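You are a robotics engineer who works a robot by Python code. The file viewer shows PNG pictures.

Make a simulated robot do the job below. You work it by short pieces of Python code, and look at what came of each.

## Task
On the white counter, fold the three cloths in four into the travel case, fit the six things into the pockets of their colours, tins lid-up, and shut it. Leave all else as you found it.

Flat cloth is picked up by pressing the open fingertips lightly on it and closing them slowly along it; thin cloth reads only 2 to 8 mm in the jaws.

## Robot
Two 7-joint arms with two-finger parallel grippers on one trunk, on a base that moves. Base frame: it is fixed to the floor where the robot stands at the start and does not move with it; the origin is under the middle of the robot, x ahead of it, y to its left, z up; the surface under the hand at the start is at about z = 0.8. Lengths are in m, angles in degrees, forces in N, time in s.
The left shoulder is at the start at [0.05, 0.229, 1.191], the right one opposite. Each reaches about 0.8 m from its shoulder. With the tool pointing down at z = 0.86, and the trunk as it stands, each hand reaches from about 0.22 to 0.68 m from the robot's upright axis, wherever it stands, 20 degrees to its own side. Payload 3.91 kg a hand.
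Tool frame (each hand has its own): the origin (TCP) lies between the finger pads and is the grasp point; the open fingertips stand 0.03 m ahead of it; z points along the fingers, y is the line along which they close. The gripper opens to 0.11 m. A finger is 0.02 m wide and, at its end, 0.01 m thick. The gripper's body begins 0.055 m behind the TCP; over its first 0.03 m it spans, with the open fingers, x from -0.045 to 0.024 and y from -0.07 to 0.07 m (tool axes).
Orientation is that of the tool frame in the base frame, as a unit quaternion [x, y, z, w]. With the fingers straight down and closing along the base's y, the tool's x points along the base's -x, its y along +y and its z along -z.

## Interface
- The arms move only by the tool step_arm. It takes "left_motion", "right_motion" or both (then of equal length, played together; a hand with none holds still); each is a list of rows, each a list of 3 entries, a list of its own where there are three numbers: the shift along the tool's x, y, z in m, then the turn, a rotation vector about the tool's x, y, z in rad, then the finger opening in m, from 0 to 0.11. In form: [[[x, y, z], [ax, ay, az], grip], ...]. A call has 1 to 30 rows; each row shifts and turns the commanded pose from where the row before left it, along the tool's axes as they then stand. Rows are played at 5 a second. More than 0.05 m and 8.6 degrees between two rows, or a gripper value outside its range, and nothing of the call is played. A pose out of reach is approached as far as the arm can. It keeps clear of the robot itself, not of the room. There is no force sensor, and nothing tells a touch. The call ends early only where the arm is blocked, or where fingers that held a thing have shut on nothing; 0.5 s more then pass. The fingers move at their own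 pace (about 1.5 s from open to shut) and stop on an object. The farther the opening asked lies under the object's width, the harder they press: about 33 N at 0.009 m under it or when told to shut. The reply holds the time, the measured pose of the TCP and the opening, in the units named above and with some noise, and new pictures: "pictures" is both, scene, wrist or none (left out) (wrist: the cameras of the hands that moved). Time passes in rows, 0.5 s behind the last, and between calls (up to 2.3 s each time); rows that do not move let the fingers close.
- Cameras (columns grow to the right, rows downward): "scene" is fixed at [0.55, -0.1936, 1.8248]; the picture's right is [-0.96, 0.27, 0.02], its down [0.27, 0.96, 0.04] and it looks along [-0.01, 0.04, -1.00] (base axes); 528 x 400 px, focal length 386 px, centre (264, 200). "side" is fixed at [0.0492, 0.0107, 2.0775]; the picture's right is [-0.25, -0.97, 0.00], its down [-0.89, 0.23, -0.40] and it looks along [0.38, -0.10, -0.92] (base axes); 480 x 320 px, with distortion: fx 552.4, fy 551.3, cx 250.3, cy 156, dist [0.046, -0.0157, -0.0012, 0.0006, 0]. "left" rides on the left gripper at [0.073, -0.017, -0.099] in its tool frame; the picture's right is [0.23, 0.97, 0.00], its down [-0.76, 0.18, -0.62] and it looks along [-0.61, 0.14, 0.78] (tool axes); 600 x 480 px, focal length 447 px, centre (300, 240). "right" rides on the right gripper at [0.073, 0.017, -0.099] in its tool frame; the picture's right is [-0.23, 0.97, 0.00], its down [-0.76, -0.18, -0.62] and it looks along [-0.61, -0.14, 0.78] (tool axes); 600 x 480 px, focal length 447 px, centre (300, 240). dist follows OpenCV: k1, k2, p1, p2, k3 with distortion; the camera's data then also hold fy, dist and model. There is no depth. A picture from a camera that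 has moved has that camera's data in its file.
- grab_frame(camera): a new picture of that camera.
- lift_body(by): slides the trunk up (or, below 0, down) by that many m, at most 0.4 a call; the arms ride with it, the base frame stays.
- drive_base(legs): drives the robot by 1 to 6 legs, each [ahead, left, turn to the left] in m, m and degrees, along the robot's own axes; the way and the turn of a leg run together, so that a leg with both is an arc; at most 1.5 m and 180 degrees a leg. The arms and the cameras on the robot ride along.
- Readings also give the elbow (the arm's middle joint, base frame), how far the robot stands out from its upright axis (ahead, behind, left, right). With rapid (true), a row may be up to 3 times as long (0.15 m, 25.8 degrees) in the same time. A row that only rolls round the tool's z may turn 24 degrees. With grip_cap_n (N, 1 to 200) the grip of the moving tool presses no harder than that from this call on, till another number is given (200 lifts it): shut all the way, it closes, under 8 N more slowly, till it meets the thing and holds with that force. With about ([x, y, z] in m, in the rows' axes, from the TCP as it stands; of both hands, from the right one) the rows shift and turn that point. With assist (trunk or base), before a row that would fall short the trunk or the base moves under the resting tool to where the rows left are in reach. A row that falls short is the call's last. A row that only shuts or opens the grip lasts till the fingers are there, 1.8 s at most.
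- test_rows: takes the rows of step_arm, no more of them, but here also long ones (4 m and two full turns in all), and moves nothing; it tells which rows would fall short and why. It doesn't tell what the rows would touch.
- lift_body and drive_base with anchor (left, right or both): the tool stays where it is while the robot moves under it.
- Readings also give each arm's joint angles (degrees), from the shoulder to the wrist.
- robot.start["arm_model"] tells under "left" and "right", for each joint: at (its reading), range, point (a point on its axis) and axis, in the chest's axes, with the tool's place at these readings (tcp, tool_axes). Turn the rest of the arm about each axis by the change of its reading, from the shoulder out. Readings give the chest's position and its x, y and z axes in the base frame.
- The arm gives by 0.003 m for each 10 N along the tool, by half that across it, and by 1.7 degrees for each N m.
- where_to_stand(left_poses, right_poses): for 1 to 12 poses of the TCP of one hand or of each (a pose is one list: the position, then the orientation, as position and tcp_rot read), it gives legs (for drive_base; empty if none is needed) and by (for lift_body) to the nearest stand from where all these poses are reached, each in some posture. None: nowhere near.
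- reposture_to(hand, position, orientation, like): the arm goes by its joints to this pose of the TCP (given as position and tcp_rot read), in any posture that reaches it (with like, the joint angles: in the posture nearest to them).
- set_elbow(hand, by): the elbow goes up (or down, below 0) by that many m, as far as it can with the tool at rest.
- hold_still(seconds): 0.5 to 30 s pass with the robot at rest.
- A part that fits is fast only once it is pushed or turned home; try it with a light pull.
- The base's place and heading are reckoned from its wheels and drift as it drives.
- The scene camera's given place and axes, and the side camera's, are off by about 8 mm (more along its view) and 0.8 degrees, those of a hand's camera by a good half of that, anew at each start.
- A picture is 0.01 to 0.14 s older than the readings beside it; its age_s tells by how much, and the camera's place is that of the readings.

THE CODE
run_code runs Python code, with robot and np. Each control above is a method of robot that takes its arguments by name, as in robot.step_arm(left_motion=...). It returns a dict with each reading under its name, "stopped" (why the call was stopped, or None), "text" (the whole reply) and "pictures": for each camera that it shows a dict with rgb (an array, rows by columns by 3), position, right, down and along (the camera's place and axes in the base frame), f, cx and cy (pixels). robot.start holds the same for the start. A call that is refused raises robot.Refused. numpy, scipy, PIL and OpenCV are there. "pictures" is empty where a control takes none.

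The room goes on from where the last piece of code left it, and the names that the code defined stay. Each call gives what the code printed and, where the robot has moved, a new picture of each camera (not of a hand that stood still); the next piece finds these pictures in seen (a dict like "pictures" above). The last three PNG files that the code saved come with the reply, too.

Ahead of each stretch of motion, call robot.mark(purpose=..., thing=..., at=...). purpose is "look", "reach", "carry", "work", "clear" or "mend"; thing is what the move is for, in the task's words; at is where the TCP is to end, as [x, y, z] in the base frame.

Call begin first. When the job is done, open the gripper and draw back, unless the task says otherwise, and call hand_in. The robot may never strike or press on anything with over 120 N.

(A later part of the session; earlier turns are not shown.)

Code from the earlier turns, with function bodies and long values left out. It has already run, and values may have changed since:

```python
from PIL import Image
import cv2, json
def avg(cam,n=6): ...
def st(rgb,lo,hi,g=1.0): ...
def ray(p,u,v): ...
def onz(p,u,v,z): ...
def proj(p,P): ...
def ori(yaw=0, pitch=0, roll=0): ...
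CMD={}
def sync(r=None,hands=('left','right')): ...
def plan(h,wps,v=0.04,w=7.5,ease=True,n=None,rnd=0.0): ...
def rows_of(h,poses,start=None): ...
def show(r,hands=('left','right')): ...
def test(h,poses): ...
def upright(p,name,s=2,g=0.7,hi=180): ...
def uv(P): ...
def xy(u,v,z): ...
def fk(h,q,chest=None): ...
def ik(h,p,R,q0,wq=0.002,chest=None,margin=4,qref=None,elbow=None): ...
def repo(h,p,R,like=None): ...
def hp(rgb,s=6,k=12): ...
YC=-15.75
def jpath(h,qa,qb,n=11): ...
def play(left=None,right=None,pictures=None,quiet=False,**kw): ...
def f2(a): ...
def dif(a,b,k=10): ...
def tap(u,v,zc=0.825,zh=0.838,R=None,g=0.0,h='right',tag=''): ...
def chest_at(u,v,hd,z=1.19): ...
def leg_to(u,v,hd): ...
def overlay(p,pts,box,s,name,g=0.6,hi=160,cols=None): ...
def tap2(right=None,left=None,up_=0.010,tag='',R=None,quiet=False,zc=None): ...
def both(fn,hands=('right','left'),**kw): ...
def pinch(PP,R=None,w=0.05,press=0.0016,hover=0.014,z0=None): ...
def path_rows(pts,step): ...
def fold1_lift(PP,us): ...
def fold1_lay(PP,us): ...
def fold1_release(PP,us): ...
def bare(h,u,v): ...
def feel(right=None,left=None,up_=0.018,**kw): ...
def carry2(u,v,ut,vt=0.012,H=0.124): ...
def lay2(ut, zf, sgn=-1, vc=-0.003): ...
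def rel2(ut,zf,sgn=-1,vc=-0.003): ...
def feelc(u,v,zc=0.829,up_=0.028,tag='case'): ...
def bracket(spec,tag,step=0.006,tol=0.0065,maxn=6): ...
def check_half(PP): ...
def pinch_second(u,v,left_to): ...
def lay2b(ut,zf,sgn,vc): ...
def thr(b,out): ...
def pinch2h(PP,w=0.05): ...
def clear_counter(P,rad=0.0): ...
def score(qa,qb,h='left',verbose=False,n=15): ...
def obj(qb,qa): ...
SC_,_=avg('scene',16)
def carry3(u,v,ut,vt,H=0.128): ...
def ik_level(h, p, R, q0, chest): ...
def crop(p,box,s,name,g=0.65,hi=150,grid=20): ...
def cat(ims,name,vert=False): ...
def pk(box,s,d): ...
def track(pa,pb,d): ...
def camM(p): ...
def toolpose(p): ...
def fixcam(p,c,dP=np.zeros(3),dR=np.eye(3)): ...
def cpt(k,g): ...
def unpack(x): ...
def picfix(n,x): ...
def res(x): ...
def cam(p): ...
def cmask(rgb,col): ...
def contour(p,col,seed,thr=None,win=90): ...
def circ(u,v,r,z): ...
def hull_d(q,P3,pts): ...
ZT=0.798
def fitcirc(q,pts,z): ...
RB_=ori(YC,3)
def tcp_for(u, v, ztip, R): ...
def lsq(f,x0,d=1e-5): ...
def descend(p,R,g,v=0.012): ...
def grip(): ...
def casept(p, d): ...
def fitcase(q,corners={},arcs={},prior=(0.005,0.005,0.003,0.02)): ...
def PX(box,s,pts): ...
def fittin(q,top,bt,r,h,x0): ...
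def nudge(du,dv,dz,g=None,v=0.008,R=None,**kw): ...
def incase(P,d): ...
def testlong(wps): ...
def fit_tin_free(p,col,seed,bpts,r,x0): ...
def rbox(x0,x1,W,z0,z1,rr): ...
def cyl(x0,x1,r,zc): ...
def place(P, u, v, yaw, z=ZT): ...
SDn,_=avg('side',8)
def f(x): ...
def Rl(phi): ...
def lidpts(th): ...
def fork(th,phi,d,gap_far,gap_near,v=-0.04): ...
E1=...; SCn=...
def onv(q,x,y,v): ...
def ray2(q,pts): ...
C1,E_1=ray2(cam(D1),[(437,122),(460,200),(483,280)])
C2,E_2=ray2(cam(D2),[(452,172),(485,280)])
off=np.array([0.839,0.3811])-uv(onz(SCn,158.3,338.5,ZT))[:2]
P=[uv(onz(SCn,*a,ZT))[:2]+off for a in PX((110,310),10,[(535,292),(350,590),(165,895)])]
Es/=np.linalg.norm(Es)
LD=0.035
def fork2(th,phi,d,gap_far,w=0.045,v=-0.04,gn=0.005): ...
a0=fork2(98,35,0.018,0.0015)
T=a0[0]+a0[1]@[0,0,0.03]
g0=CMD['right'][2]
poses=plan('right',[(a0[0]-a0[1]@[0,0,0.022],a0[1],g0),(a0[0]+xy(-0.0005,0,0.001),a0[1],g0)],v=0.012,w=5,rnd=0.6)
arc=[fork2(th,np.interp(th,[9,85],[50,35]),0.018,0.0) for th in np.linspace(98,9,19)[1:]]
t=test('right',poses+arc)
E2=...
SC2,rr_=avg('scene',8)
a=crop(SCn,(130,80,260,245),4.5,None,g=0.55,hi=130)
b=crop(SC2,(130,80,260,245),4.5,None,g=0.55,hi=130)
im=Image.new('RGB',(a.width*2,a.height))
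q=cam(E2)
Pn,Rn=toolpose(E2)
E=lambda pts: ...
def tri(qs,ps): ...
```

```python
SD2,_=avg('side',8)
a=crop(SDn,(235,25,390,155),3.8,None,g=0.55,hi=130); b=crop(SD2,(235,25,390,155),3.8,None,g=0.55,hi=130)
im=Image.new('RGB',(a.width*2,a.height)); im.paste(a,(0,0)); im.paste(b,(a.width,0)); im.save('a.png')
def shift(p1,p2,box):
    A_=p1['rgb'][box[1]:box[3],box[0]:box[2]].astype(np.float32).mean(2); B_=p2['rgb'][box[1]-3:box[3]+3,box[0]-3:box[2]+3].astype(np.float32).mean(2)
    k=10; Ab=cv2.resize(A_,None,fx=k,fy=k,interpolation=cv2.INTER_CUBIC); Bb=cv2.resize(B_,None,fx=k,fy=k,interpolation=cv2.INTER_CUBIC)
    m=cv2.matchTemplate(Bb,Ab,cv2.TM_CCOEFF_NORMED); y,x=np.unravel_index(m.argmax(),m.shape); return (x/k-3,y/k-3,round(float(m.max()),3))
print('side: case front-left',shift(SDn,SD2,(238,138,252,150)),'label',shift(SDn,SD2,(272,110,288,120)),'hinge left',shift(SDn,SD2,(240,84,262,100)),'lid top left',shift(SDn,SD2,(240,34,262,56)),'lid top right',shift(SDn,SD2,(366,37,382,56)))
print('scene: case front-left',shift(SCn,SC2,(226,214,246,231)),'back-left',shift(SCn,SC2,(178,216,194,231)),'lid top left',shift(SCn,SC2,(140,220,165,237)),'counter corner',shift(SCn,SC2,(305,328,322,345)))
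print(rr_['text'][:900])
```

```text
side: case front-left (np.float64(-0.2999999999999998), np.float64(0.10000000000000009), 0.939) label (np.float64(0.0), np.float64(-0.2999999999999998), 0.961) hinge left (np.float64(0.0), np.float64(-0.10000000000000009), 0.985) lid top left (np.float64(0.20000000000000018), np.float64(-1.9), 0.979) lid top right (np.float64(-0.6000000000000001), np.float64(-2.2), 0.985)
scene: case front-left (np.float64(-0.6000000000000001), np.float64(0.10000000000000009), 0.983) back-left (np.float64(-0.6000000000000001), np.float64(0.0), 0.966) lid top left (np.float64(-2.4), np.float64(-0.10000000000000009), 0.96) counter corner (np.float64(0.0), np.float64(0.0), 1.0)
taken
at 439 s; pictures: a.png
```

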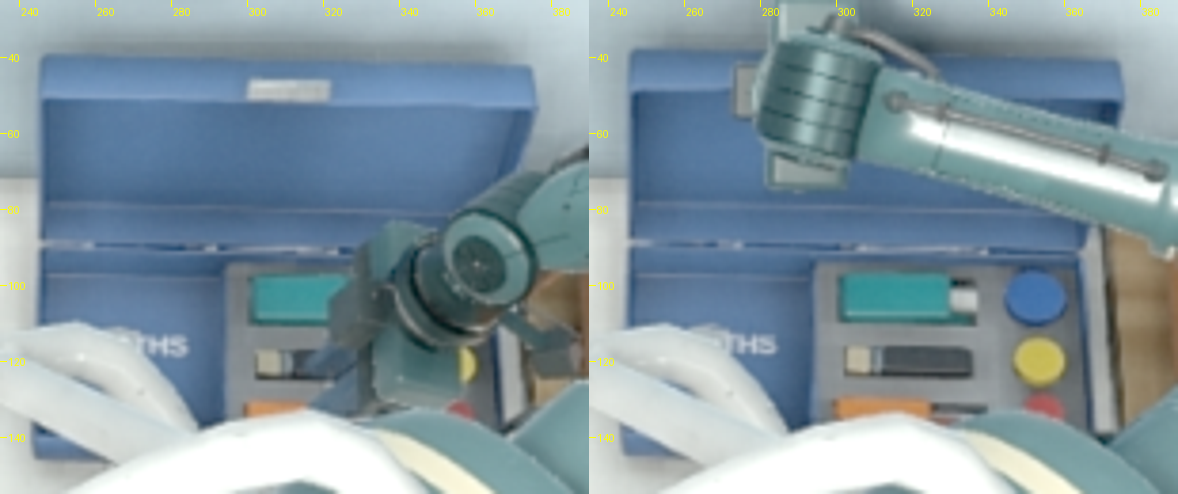

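```python
HG=np.array([0.774,0.832])
R0=CMD['right'][1]; g0=CMD['right'][2]
Ef=uv(CMD['right'][0]+R0@[0,-0.0229,0.03]); print(Ef)
rel=np.array([Ef[0],Ef[2]])-HG; r0=np.linalg.norm(rel); an0=np.degrees(np.arctan2(rel[1],-rel[0])); print(r0,an0)
def edgepose(an,r_,phi,w=0.045):
    R=Rl(phi); e=HG+r_*np.array([-np.cos(np.radians(an)),np.sin(np.radians(an))]); return xy(e[0],-0.04,e[1])-R@np.array([0,-w/2,0.03]),R,w
steps=np.array([1.5,4.5,8.5,13,17.5,22,25.5,27])
poses=[(edgepose(an0-a,r0+0.0008,35,0.0458)[0],R0,g0) for a in steps]
t=test('right',poses)
robot.mark(purpose='work',thing='lid of the travel case',at=[float(a) for a in fork2(9,50,0.018,0)[0]])
r=play(right=poses)
E3,_=avg('right',6)
crop(E3,(100,0,500,330),3,'a.png',g=0.55)
SC3,_=avg('scene',6); print(shift(SC2,SC3,(226,214,246,231)))
```

```text
[ 0.8322 -0.0398  0.9703]
0.15006928629786043 112.82813100066858
every row is in reach
right pos [0.7005, -0.2764, 0.9849] err mm [ 0.1 -1.2 -1.6] deg [-0.   0.1  0. ] grip 0.0451 elbow [0.457, -0.4991, 1.227] q [-1.0, 82.6, -23.2, 124.2, 33.3, -72.3, 1.1]
t 441.3 stopped None chest [0.1574, -0.0502, 1.2745] base [0.159, -0.0485, 26.5]
(np.float64(0.6000000000000001), np.float64(-0.20000000000000018), 0.983)
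at 441 s; pictures: scene, right, side, a.png
```

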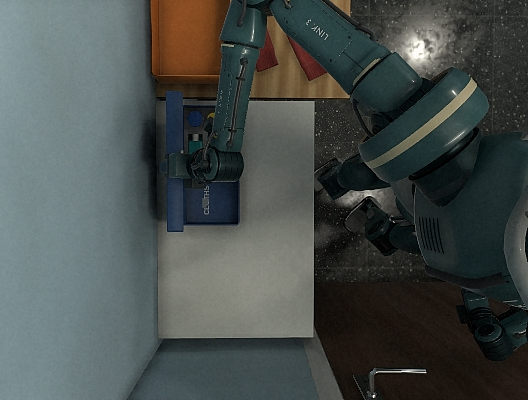

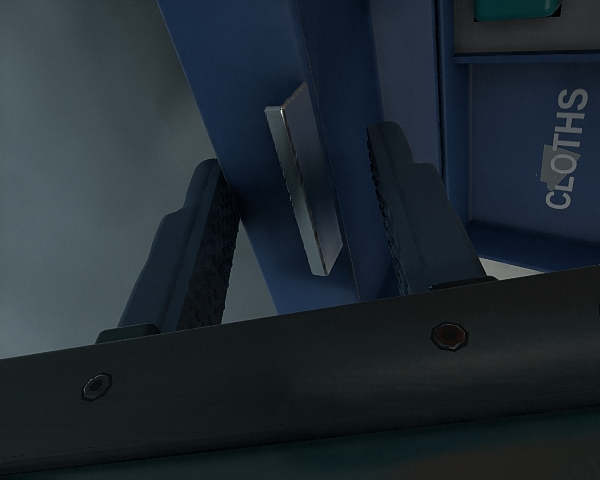

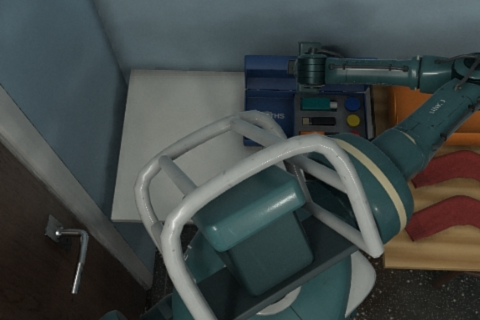

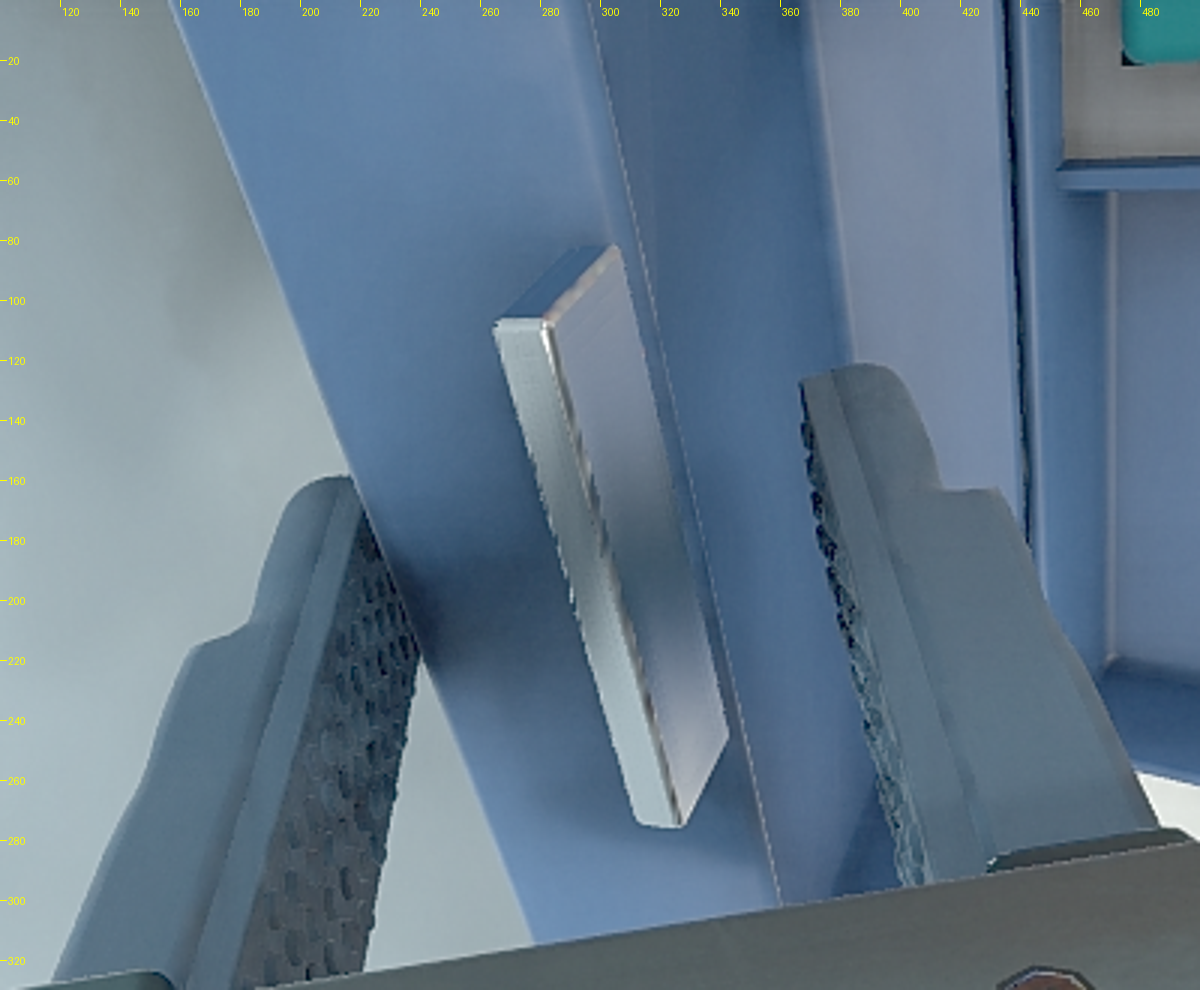

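```python
print('played',[uv(p+R@[0,-0.0332,0.03]).round(4) for p,R,g in poses])
R0=np.diag([-1.,1.,-1.]); print(np.abs(ori(YC,3)-RB_).max(), np.abs(Rl(35)-CMD['right'][1]).max())
q=cam(E3); Pn,Rn=toolpose(E3)
for sg in (1,-1): print('tip inner/outer',uv(Pn+Rn@[0,sg*0.0225,0.03]).round(4),uv(Pn+Rn@[0,sg*0.033,0.03]).round(4))
Bp=PX((100,0),3,[(168,0),(350,470),(537,943)]); Ap=PX((100,0),3,[(588,0),(690,470),(780,903)])
tabp=PX((100,0),3,[(620,247),(728,735),(548,322),(683,825),(495,325),(637,822)])
def ld(q,P,pts):
    a,b=proj(q,np.array([xy(P[0],-0.11,P[1]),xy(P[0],-0.04,P[1])])); n=np.array([b[1]-a[1],a[0]-b[0]]); n/=np.linalg.norm(n); return (pts-a)@n
def lidm(x):
    hu,th,ll,ldp,tl,t0,vr,vl=x; t=np.radians(th*1000); er=np.array([-np.cos(t),np.sin(t)]); en=np.array([np.sin(t),np.cos(t)]); A=np.array([hu,0.832])+ll*er
    T3=lambda P,v:xy(P[0],v,P[1])
    tb=[T3(A+t0*en,vr),T3(A+t0*en,vl),T3(A+t0*en+tl*er,vr),T3(A+t0*en+tl*er,vl),T3(A+(t0+0.004)*en+tl*er,vr),T3(A+(t0+0.004)*en+tl*er,vl)]
    return np.concatenate([ld(q,A-0.002*er,Ap),ld(q,A+ldp*en-0.001*er,Bp),(proj(q,np.array(tb))-tabp).ravel(),[(hu-0.7725)/0.001,(vl-vr-0.05)/0.0005]])
x,e=lsq(lidm,np.array([0.7725,0.080,0.1475,0.035,0.013,0.003,-0.114,-0.064])); print(x,e)
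print('base back',[uv(onz(q,*a,0.8315)).round(4) for a in PX((100,0),3,[(1008,10),(1030,530)])])
```

```text
played [array([ 0.859 , -0.0745,  0.971 ]), array([ 0.8516, -0.0745,  0.9737]), array([ 0.8415, -0.0745,  0.9766]), array([ 0.8299, -0.0745,  0.9791]), array([ 0.8182, -0.0745,  0.9807]), array([ 0.8063, -0.0745,  0.9813]), array([ 0.7971, -0.0745,  0.9812]), array([ 0.7932, -0.0745,  0.9809])]
0.0 2.220446049250313e-16
tip inner/outer [ 0.7496 -0.0764  0.9479] [ 0.741  -0.0764  0.9419]
tip inner/outer [ 0.7864 -0.076   0.9738] [ 0.795  -0.076   0.9798]
[ 0.7724  0.0788  0.1482  0.0357  0.0133  0.0009 -0.1131 -0.0632] 1.037921482595701
base back [array([ 0.7726, -0.0896,  0.8315]), array([0.7711, 0.0088, 0.8315])]
at 441 s; pictures: none, as the robot has not moved
```

```python
HG=np.array([0.7724,0.832]); LL=0.148; LD=0.0357
def fork3(th,phi,d,w=0.045,v=-0.0755,gn=0.005):
    A,B,er,en=lidpts(th); p=np.radians(phi); f_=np.array([np.sin(p),-np.cos(p)]); c_=np.array([np.cos(p),np.sin(p)]); M=(A+B)/2
    al=np.radians(phi-(90-th))
    far=((B-M)@c_ if al>=0 else LD/2/np.cos(al)+d*np.tan(-al))
    near=min((A-M)@c_,(A-0.004*er-M)@c_,(A+0.001*en+0.0133*er-M)@c_)-gn
    w=max(w,far-near); T=M+d*f_+(far-w/2)*c_
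    R=Rl(phi); return tcp_for(T[0],v,T[1]+0.0012,R),R,w
ths=[77,73,68,62.5,57,51.5,46,40.5,35,29.5,24,19,14.5,10.5,7,4.5,3]
arc=[fork3(th,np.interp(th,[3,79],[50,35]),np.interp(th,[3,15,40,79],[0.010,0.013,0.018,0.020])) for th in ths]
print('now',uv(CMD['right'][0]).round(4))
for th,(p,R,g) in zip(ths,arc): print(th,uv(p).round(4),round(float(g),4),'lower tip',uv(p+R@[0,g/2,0.03]).round(4),'upper tip',uv(p+R@[0,-g/2,0.03]).round(4))
t=test('right',arc)
```

```text
now [ 0.7488 -0.0747  0.9865]
77 [ 0.7458 -0.0755  0.9862] 0.045 lower tip [ 0.7448 -0.0757  0.9487] upper tip [ 0.7815 -0.0753  0.9748]
73 [ 0.7356 -0.0755  0.9849] 0.045 lower tip [ 0.7351 -0.0757  0.9474] upper tip [ 0.7714 -0.0753  0.974 ]
68 [ 0.7229 -0.0755  0.9823] 0.045 lower tip [ 0.7231 -0.0757  0.9448] upper tip [ 0.759  -0.0753  0.972 ]
62.5 [ 0.7093 -0.0755  0.9782] 0.045 lower tip [ 0.7102 -0.0757  0.9407] upper tip [ 0.7455 -0.0753  0.9685]
57 [ 0.696  -0.0755  0.9726] 0.045 lower tip [ 0.6976 -0.0757  0.9352] upper tip [ 0.7324 -0.0753  0.9637]
51.5 [ 0.6833 -0.0755  0.9658] 0.045 lower tip [ 0.6856 -0.0757  0.9284] upper tip [ 0.7199 -0.0753  0.9576]
46 [ 0.6718 -0.0755  0.9583] 0.045 lower tip [ 0.6748 -0.0757  0.9209] upper tip [ 0.7085 -0.0753  0.9507]
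40.5 [ 0.6616 -0.0755  0.9501] 0.045 lower tip [ 0.6654 -0.0757  0.9128] upper tip [ 0.6985 -0.0753  0.9433]
35 [ 0.6515 -0.0755  0.9412] 0.0457 lower tip [ 0.6557 -0.0757  0.9038] upper tip [ 0.6888 -0.0753  0.9353]
29.5 [ 0.6418 -0.0755  0.931 ] 0.0478 lower tip [ 0.646  -0.0757  0.8928] upper tip [ 0.6799 -0.0753  0.9265]
24 [ 0.6332 -0.0755  0.9199] 0.0498 lower tip [ 0.6374 -0.0757  0.8812] upper tip [ 0.6721 -0.0753  0.9169]
19 [ 0.6264 -0.0755  0.9093] 0.0516 lower tip [ 0.6307 -0.0757  0.87  ] upper tip [ 0.666  -0.0753  0.9076]
14.5 [ 0.6212 -0.0755  0.8994] 0.0531 lower tip [ 0.6256 -0.0757  0.8596] upper tip [ 0.6612 -0.0753  0.8988]
10.5 [ 0.6171 -0.0755  0.8903] 0.0542 lower tip [ 0.6216 -0.0757  0.8502] upper tip [ 0.6575 -0.0753  0.8908]
7 [ 0.6141 -0.0755  0.8823] 0.0552 lower tip [ 0.6188 -0.0757  0.8418] upper tip [ 0.6548 -0.0753  0.8836]
4.5 [ 0.6123 -0.0755  0.8765] 0.0559 lower tip [ 0.6171 -0.0757  0.8357] upper tip [ 0.6532 -0.0753  0.8784]
3 [ 0.6113 -0.0755  0.8729] 0.0563 lower tip [ 0.6162 -0.0757  0.8321] upper tip [ 0.6524 -0.0753  0.8752]
every row is in reach
at 441 s; pictures: scene, side
```

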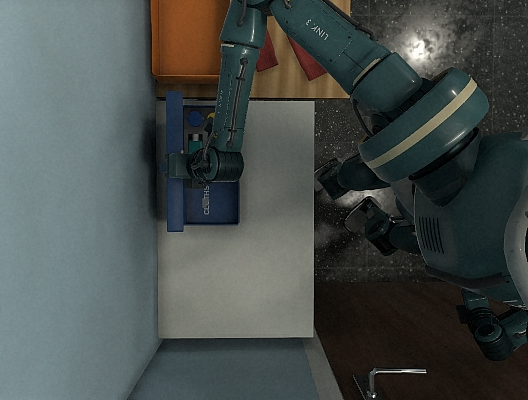

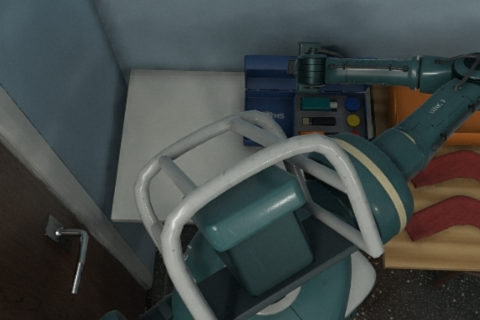

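```python
robot.mark(purpose='work',thing='lid of the travel case',at=[float(a) for a in arc[-1][0]])
r=play(right=arc)
E4,_=avg('right',6)
crop(E4,(100,0,500,330),3,'a.png',g=0.55)
SC4,_=avg('scene',6); crop(SC4,(140,80,290,245),5,'b.png',g=0.55,hi=130)
```

```text
right pos [0.569, -0.2392, 0.8731] err mm [ 1.1 -0.6  0.2] deg [0.7 0.1 0.2] grip 0.0548 elbow [0.3961, -0.477, 1.1049] q [-13.6, 59.3, -46.3, 126.8, -24.1, -86.7, 20.9]
t 445.1 stopped None chest [0.1573, -0.0502, 1.2745] base [0.159, -0.0485, 26.5]
at 445 s; pictures: scene, right, side, a.png, b.png
```

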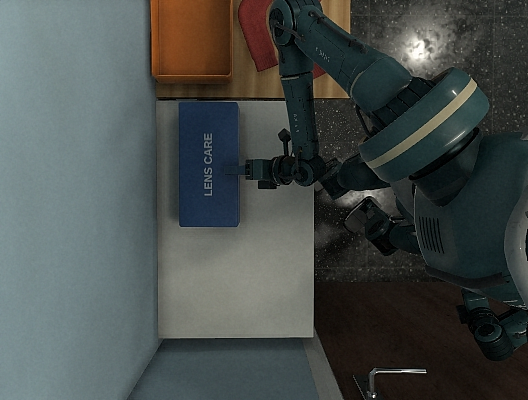

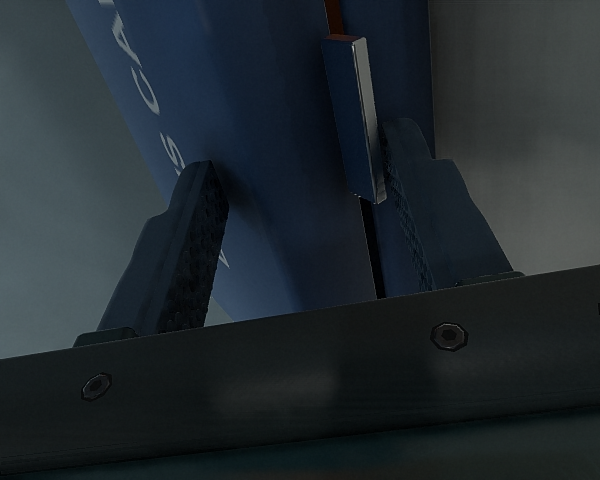

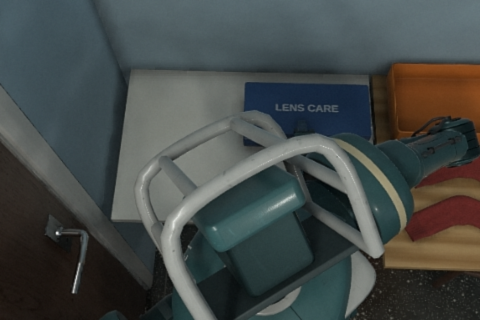

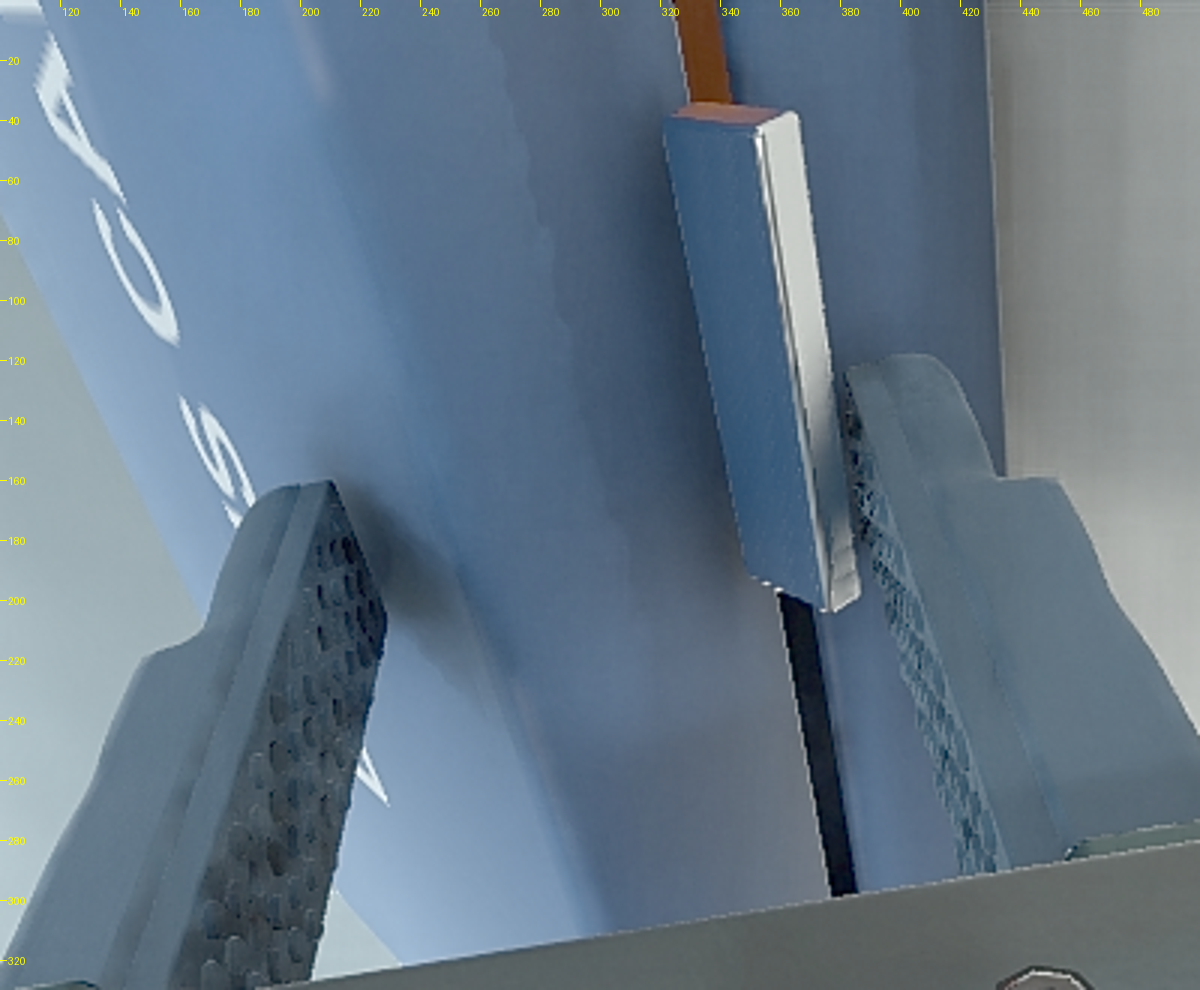

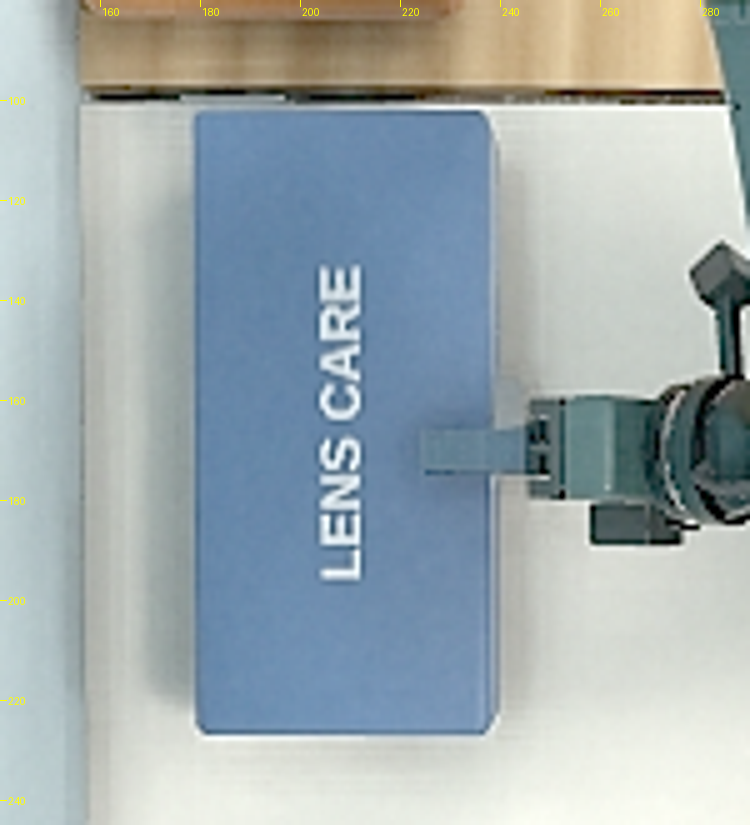

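```python
p0=CMD['right'][0].copy()
robot.mark(purpose='work',thing='lid of the travel case',at=[float(a) for a in p0-[0,0,0.016]])
r=play(right=plan('right',[(p0+xy(-0.002,0,-0.016),None,None)],v=0.005))
E5,_=avg('right',6)
Pn,Rn=toolpose(E5); print('upper tip',uv(Pn+Rn@[0,-0.0274,0.03]).round(4),'cmd',uv(CMD['right'][0]+CMD['right'][1]@[0,-0.0274,0.03]).round(4))
crop(E5,(100,0,500,330),3,'a.png',g=0.55)
```

```text
right pos [0.5672, -0.2385, 0.8656] err mm [ 1.3 -0.4  8.7] deg [2.9 0.1 0.6] grip 0.057 elbow [0.391, -0.4721, 1.0971] q [-13.9, 57.3, -47.3, 124.4, -27.9, -86.5, 22.0]
t 446.4 stopped None chest [0.155, -0.0501, 1.2747] base [0.159, -0.0485, 26.5]
upper tip [ 0.6519 -0.0762  0.8696] cmd [ 0.6499 -0.0753  0.8586]
at 446 s; pictures: scene, right, side, a.png
```

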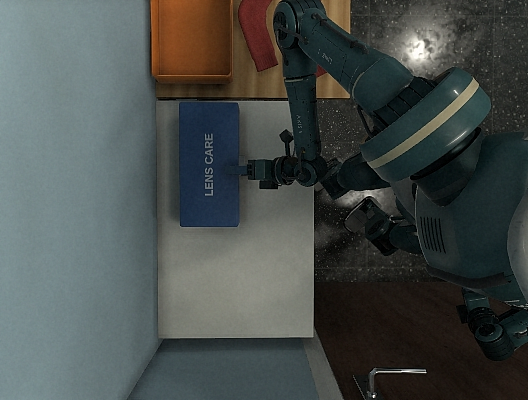

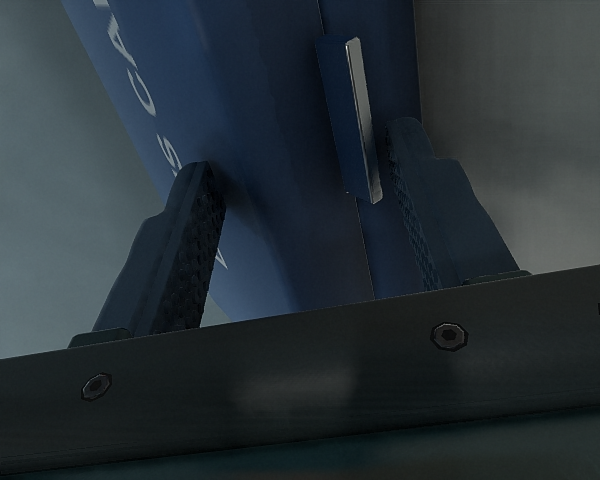

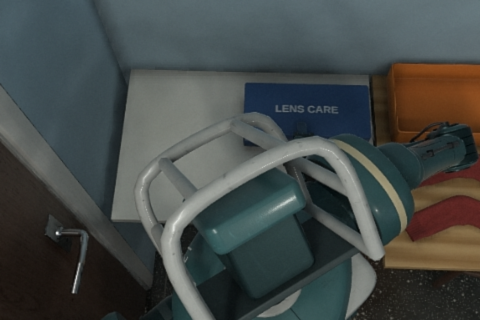

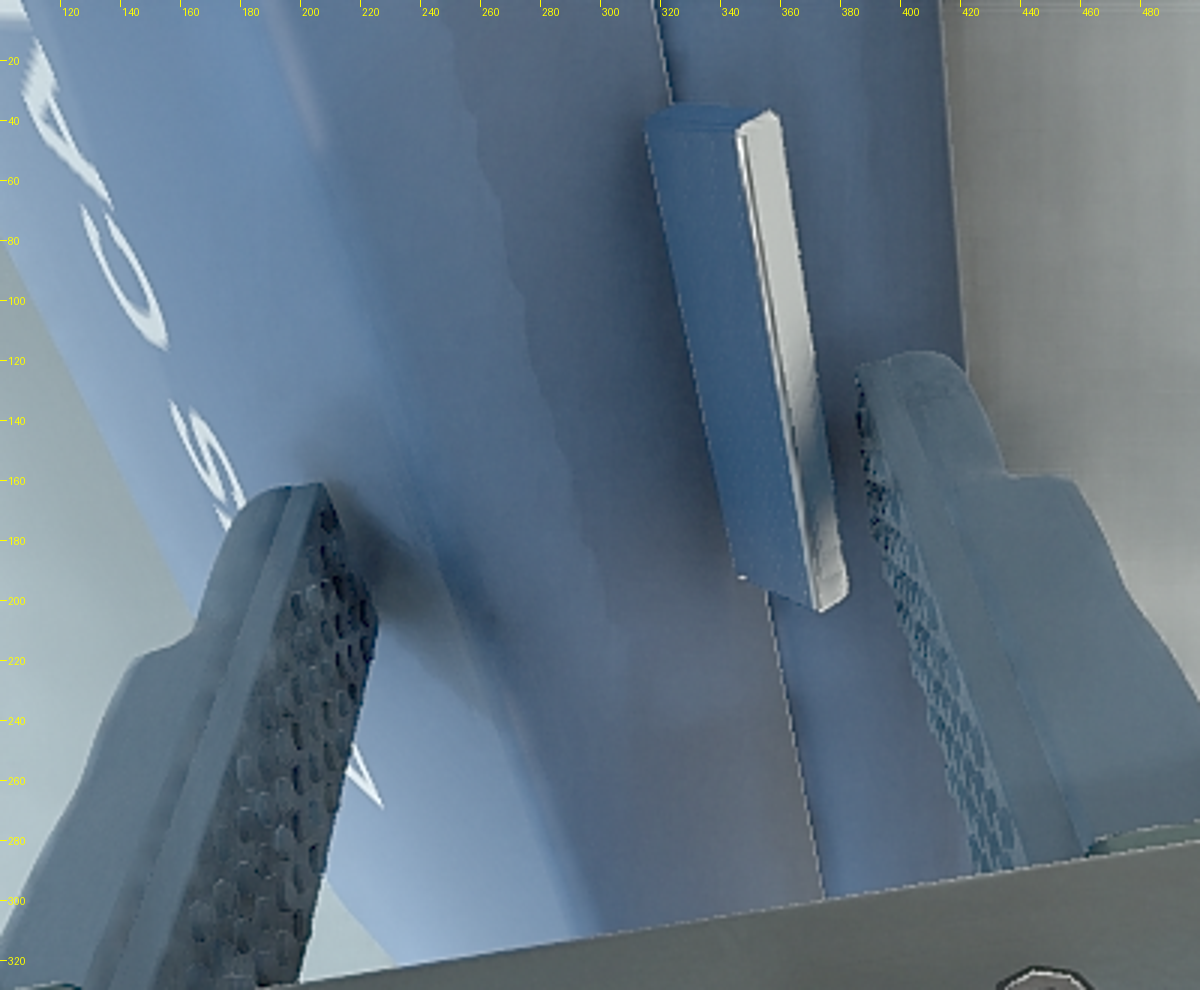

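```python
def onu(q,x,y,u):
    a=uv(onz(q,x,y,0.9)); b=uv(onz(q,x,y,0.8)); t=(u-a[0])/(b[0]-a[0]); return a+t*(b-a)
PP=lambda pts:PX((100,0),3,pts)
for nm,pic,bot,lidl,rim in (('E4',E4,[(985,10),(1005,470)],[(676,10),(780,600),(831,890)],[(718,10),(813,605),(857,890)]),('E5',E5,[(941,10),(966,360)],[(654,10),(766,600),(821,890)],[(658,10),(769,600),(824,890)])):
    q=cam(pic); b_=[uv(onz(q,*a,ZT+0.001)).round(4) for a in PP(bot)]; uf=np.mean([x[0] for x in b_])-0.0005
    print(nm,'bottom',b_,'\n lid lower edge',[onu(q,*a,uf+0.001).round(4) for a in PP(lidl)],'\n base inner rim',[onu(q,*a,uf+0.003).round(4) for a in PP(rim)])
crop(E5,(300,180,400,300),8,'a.png',g=0.55,hi=100)
crop(E4,(300,180,400,300),8,'b.png',g=0.55,hi=100)
```

```text
E4 bottom [array([ 0.6266, -0.1104,  0.799 ]), array([ 0.6263, -0.0547,  0.799 ])] 
 lid lower edge [array([ 0.627 , -0.1227,  0.8404]), array([ 0.627 , -0.0584,  0.8398]), array([ 0.627 , -0.0079,  0.8393])] 
 base inner rim [array([ 0.629 , -0.1207,  0.8338]), array([ 0.629 , -0.0527,  0.833 ]), array([ 0.629 , -0.0009,  0.8328])]
E5 bottom [array([ 0.6266, -0.112 ,  0.799 ]), array([ 0.6263, -0.0732,  0.799 ])] 
 lid lower edge [array([ 0.627 , -0.1228,  0.8346]), array([ 0.627 , -0.0586,  0.8343]), array([ 0.627 , -0.0083,  0.834 ])] 
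 base inner rim [array([ 0.629 , -0.1222,  0.8327]), array([ 0.629 , -0.0566,  0.8323]), array([ 0.629 , -0.0052,  0.832 ])]
at 446 s; pictures: a.png, b.png
```

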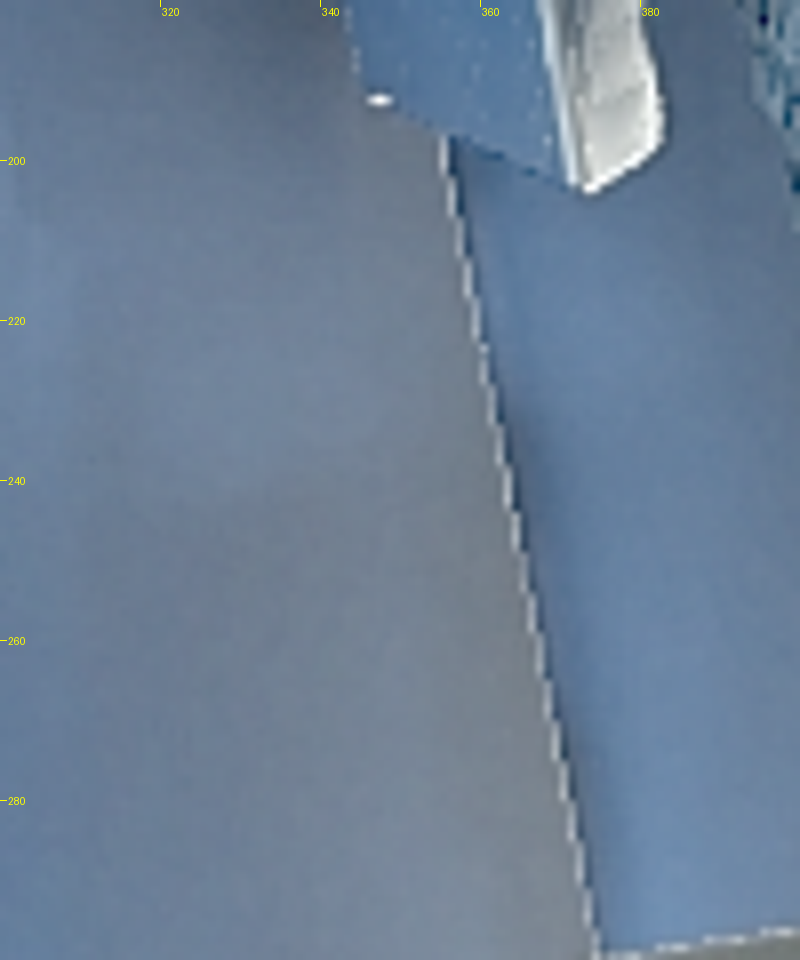

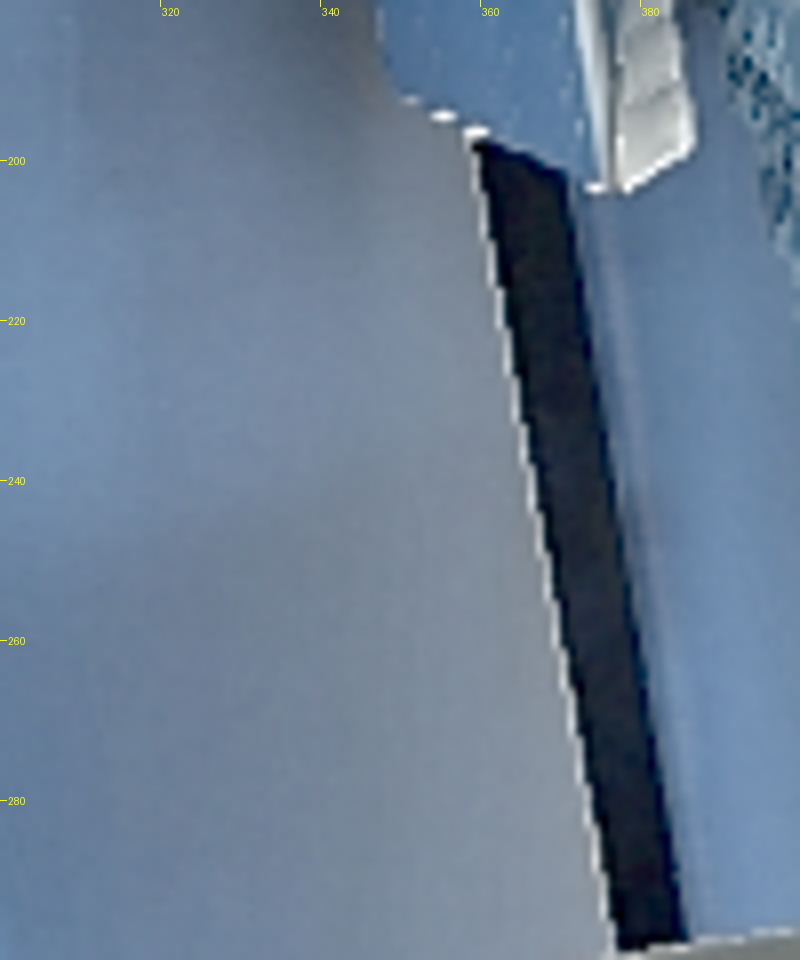

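```python
p0=CMD['right'][0].copy(); Rn_=CMD['right'][1]
p1=p0+xy(0.001,0,0.0105); p2=p1-Rn_@np.array([0,0,0.035])
robot.mark(purpose='clear',thing='lid of the travel case',at=[float(a) for a in p2])
r=play(right=plan('right',[(p1,None,None),(p2,None,None)],v=0.011))
E6,_=avg('right',6)
crop(E6,(100,0,500,330),3,'a.png',g=0.55)
```

```text
right pos [0.5417, -0.2318, 0.8885] err mm [ 0.6 -0.7 -1.4] deg [ 0.2  0.1 -0.1] grip 0.0541 elbow [0.3882, -0.4781, 1.1028] q [-15.8, 58.4, -47.5, 132.1, -26.6, -91.7, 19.9]
t 447.8 stopped None chest [0.1573, -0.0503, 1.2747] base [0.159, -0.0485, 26.5]
at 448 s; pictures: scene, right, side, a.png
```

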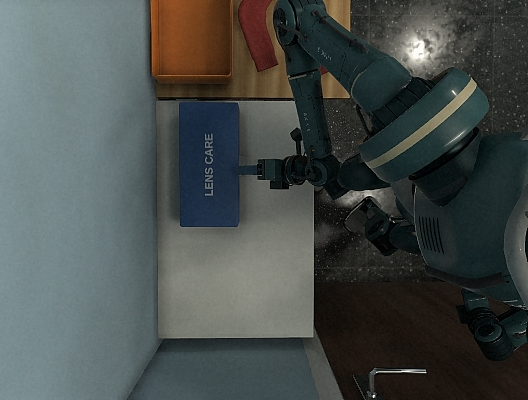

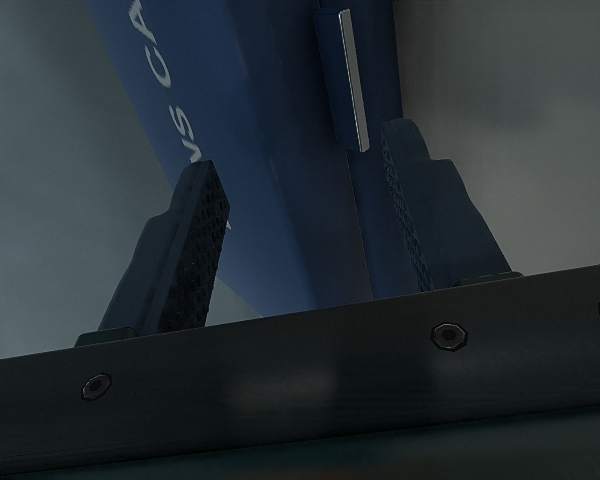

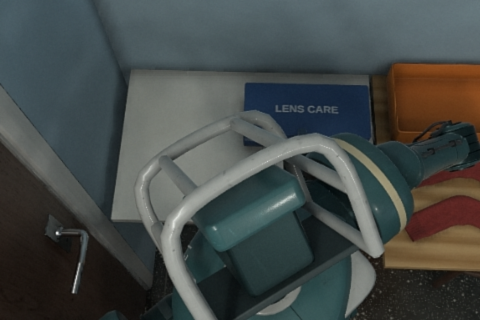

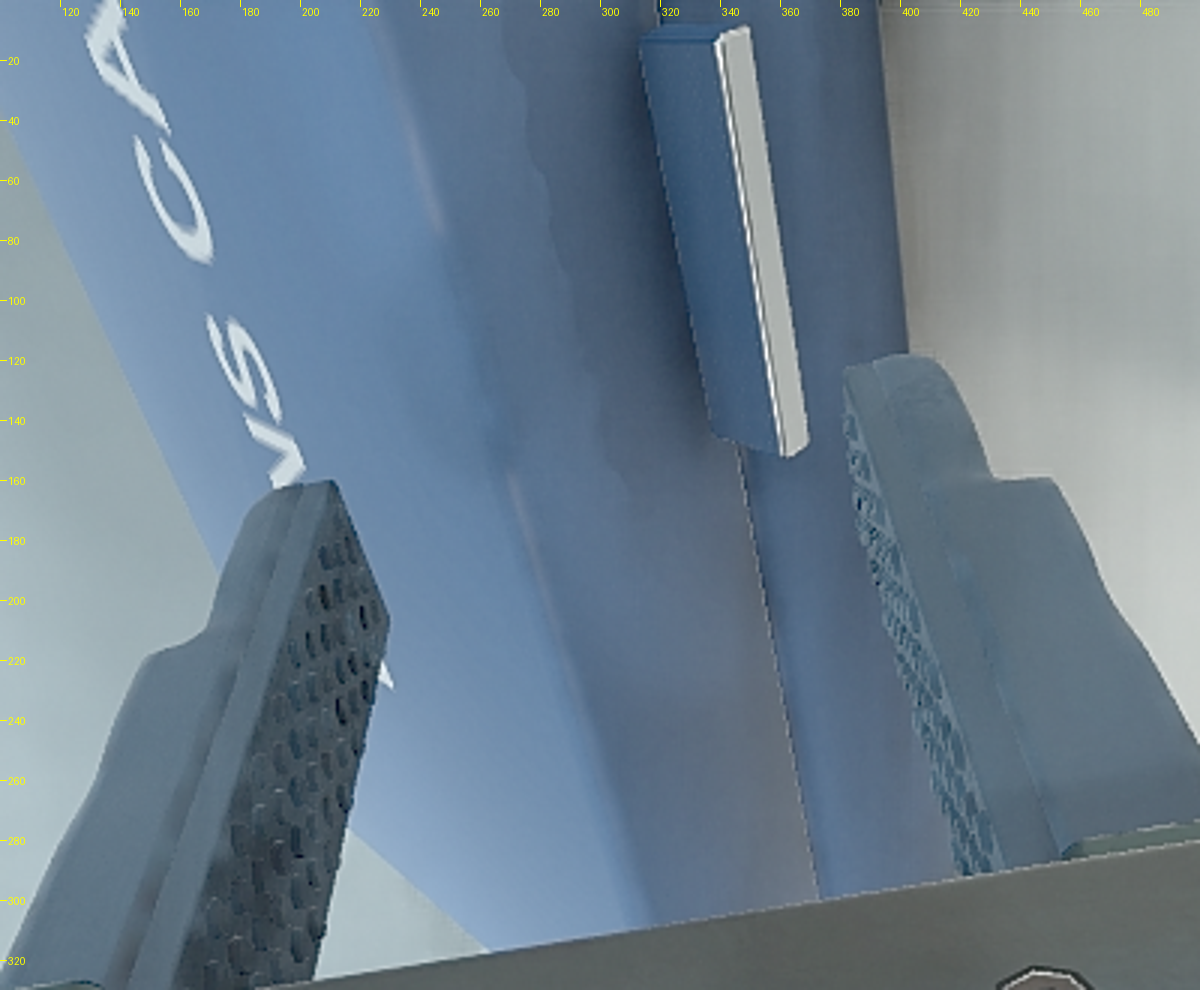

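```python
q=cam(E6); b_=[uv(onz(q,*a,ZT+0.001)).round(4) for a in PP([(881,10),(908,345)])]; uf=np.mean([x[0] for x in b_])-0.0005
print('bottom',b_,'lid lower edge',[onu(q,*a,uf+0.001).round(4) for a in PP([(657,10),(740,455),(817,890)])])
# the lid's top: left end edge seen against the counter, for its slope from front to back
print('left top edge',[onv(q,*a,0.066).round(4) for a in PP([(355,835),(420,890),(488,948)])])
print('tab',tri([cam(E5),q],[PP([(821,612)])[0],PP([(790,457)])[0]]))
Rf=Rl(30)
poses=plan('right',[(tcp_for(0.585,-0.03,0.90,Rl(42)),Rl(42),0.07),(tcp_for(0.555,0.07,0.93,Rf),Rf,0.085)],v=0.035,rnd=0.8)
t=test('right',poses); print(CMD['left'])
crop(E6,(180,230,400,330),5,'a.png',g=0.55,hi=110)
```

```text
bottom [array([ 0.626 , -0.1058,  0.799 ]), array([ 0.6261, -0.0602,  0.799 ])] lid lower edge [array([ 0.6266, -0.1164,  0.8347]), array([ 0.6266, -0.0595,  0.8338]), array([0.6266, 0.0287, 0.8334])]
left top edge [array([0.7573, 0.066 , 0.8687]), array([0.727 , 0.066 , 0.8686]), array([0.6988, 0.066 , 0.8686])]
tab (array([ 0.6117, -0.0657,  0.8387]), [array([0.9, 0.2]), array([-0.8, -0.1])])
every row is in reach
[array([0.0862, 0.2287, 0.8462]), array([[-0.954 , -0.0855, -0.2873],
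       [-0.0247,  0.9776, -0.2089],
       [ 0.2987, -0.1922, -0.9348]]), 0.0]
at 448 s; pictures: scene, side, a.png
```

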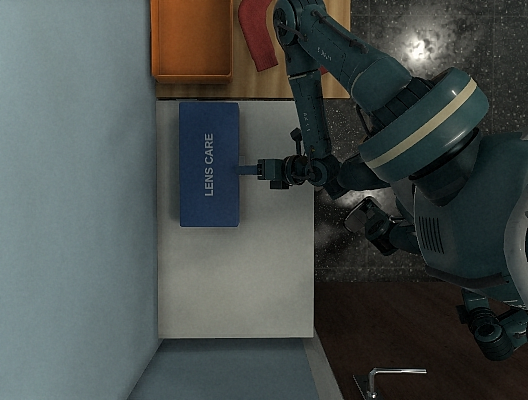

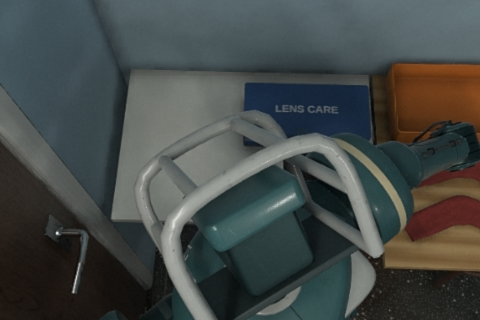

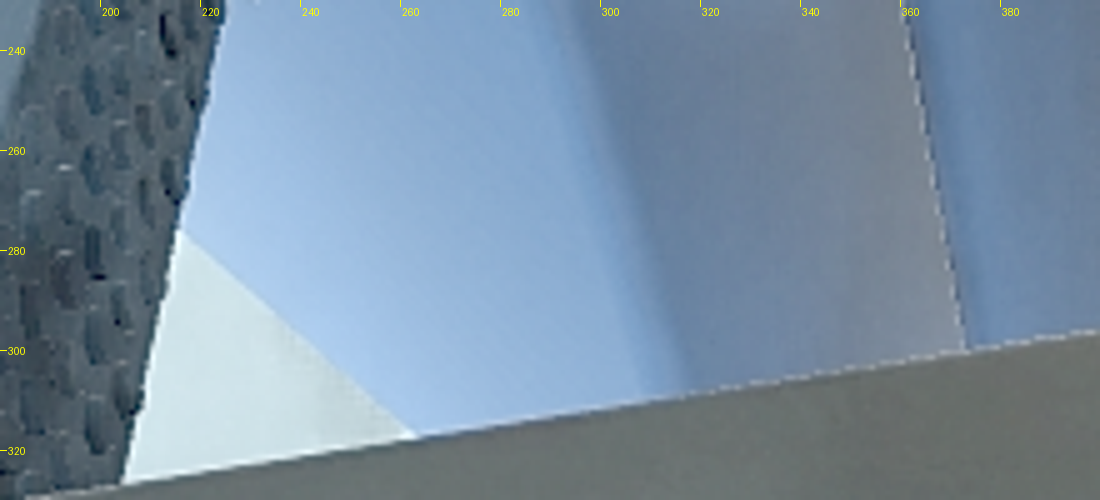

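```python
robot.mark(purpose='clear',thing='travel case',at=[float(a) for a in poses[-1][0]])
lp=[(CMD['left'][0],CMD['left'][1],0.06)]
r=play(left=lp,right=poses,grip_cap_n=200)
SCf,_=avg('scene',8); F1,_=avg('right',4)
a=crop(SC_,(0,0,528,400),1.3,None,g=0.6,hi=140,grid=100); b=crop(SCf,(0,0,528,400),1.3,None,g=0.6,hi=140,grid=100)
im=Image.new('RGB',(a.width*2,a.height)); im.paste(a,(0,0)); im.paste(b,(a.width,0)); im.save('a.png')
crop(F1,(0,0,600,380),2,'b.png',g=0.55)
s0=robot.start['pictures']['scene']
print('basket',shift(s0,SCf,(145,50,200,90)),'counter corner',shift(s0,SCf,(305,328,322,345)))
a=crop(s0,(100,0,380,350),2.2,None,g=0.6,hi=140,grid=50); b=crop(SCf,(100,0,380,350),2.2,None,g=0.6,hi=140,grid=50)
im=Image.new('RGB',(a.width*2,a.height)); im.paste(a,(0,0)); im.paste(b,(a.width,0)); im.save('c.png')
```

```text
left pos [0.0862, 0.2287, 0.8466] err mm [0.  0.  0.4] deg [0. 0. 0.] grip 0.0603 elbow [-0.1391, 0.173, 1.076] q [-51.2, 19.2, 6.6, 135.2, 23.9, -103.5, -14.0]
right pos [0.5391, -0.0793, 0.9541] err mm [ 0.4 -0.1 -1.9] deg [0.  0.1 0.4] grip 0.0858 elbow [0.346, -0.2961, 0.9731] q [-1.5, 16.0, -32.3, 133.6, -18.3, -115.1, -22.4]
t 449.9 stopped None chest [0.1573, -0.0503, 1.2744] base [0.159, -0.0485, 26.5]
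basket (np.float64(0.10000000000000009), np.float64(0.0), 0.956) counter corner (np.float64(-0.20000000000000018), np.float64(-0.10000000000000009), 0.916)
at 450 s; pictures: scene, right, left, side, a.png, b.png, c.png
```

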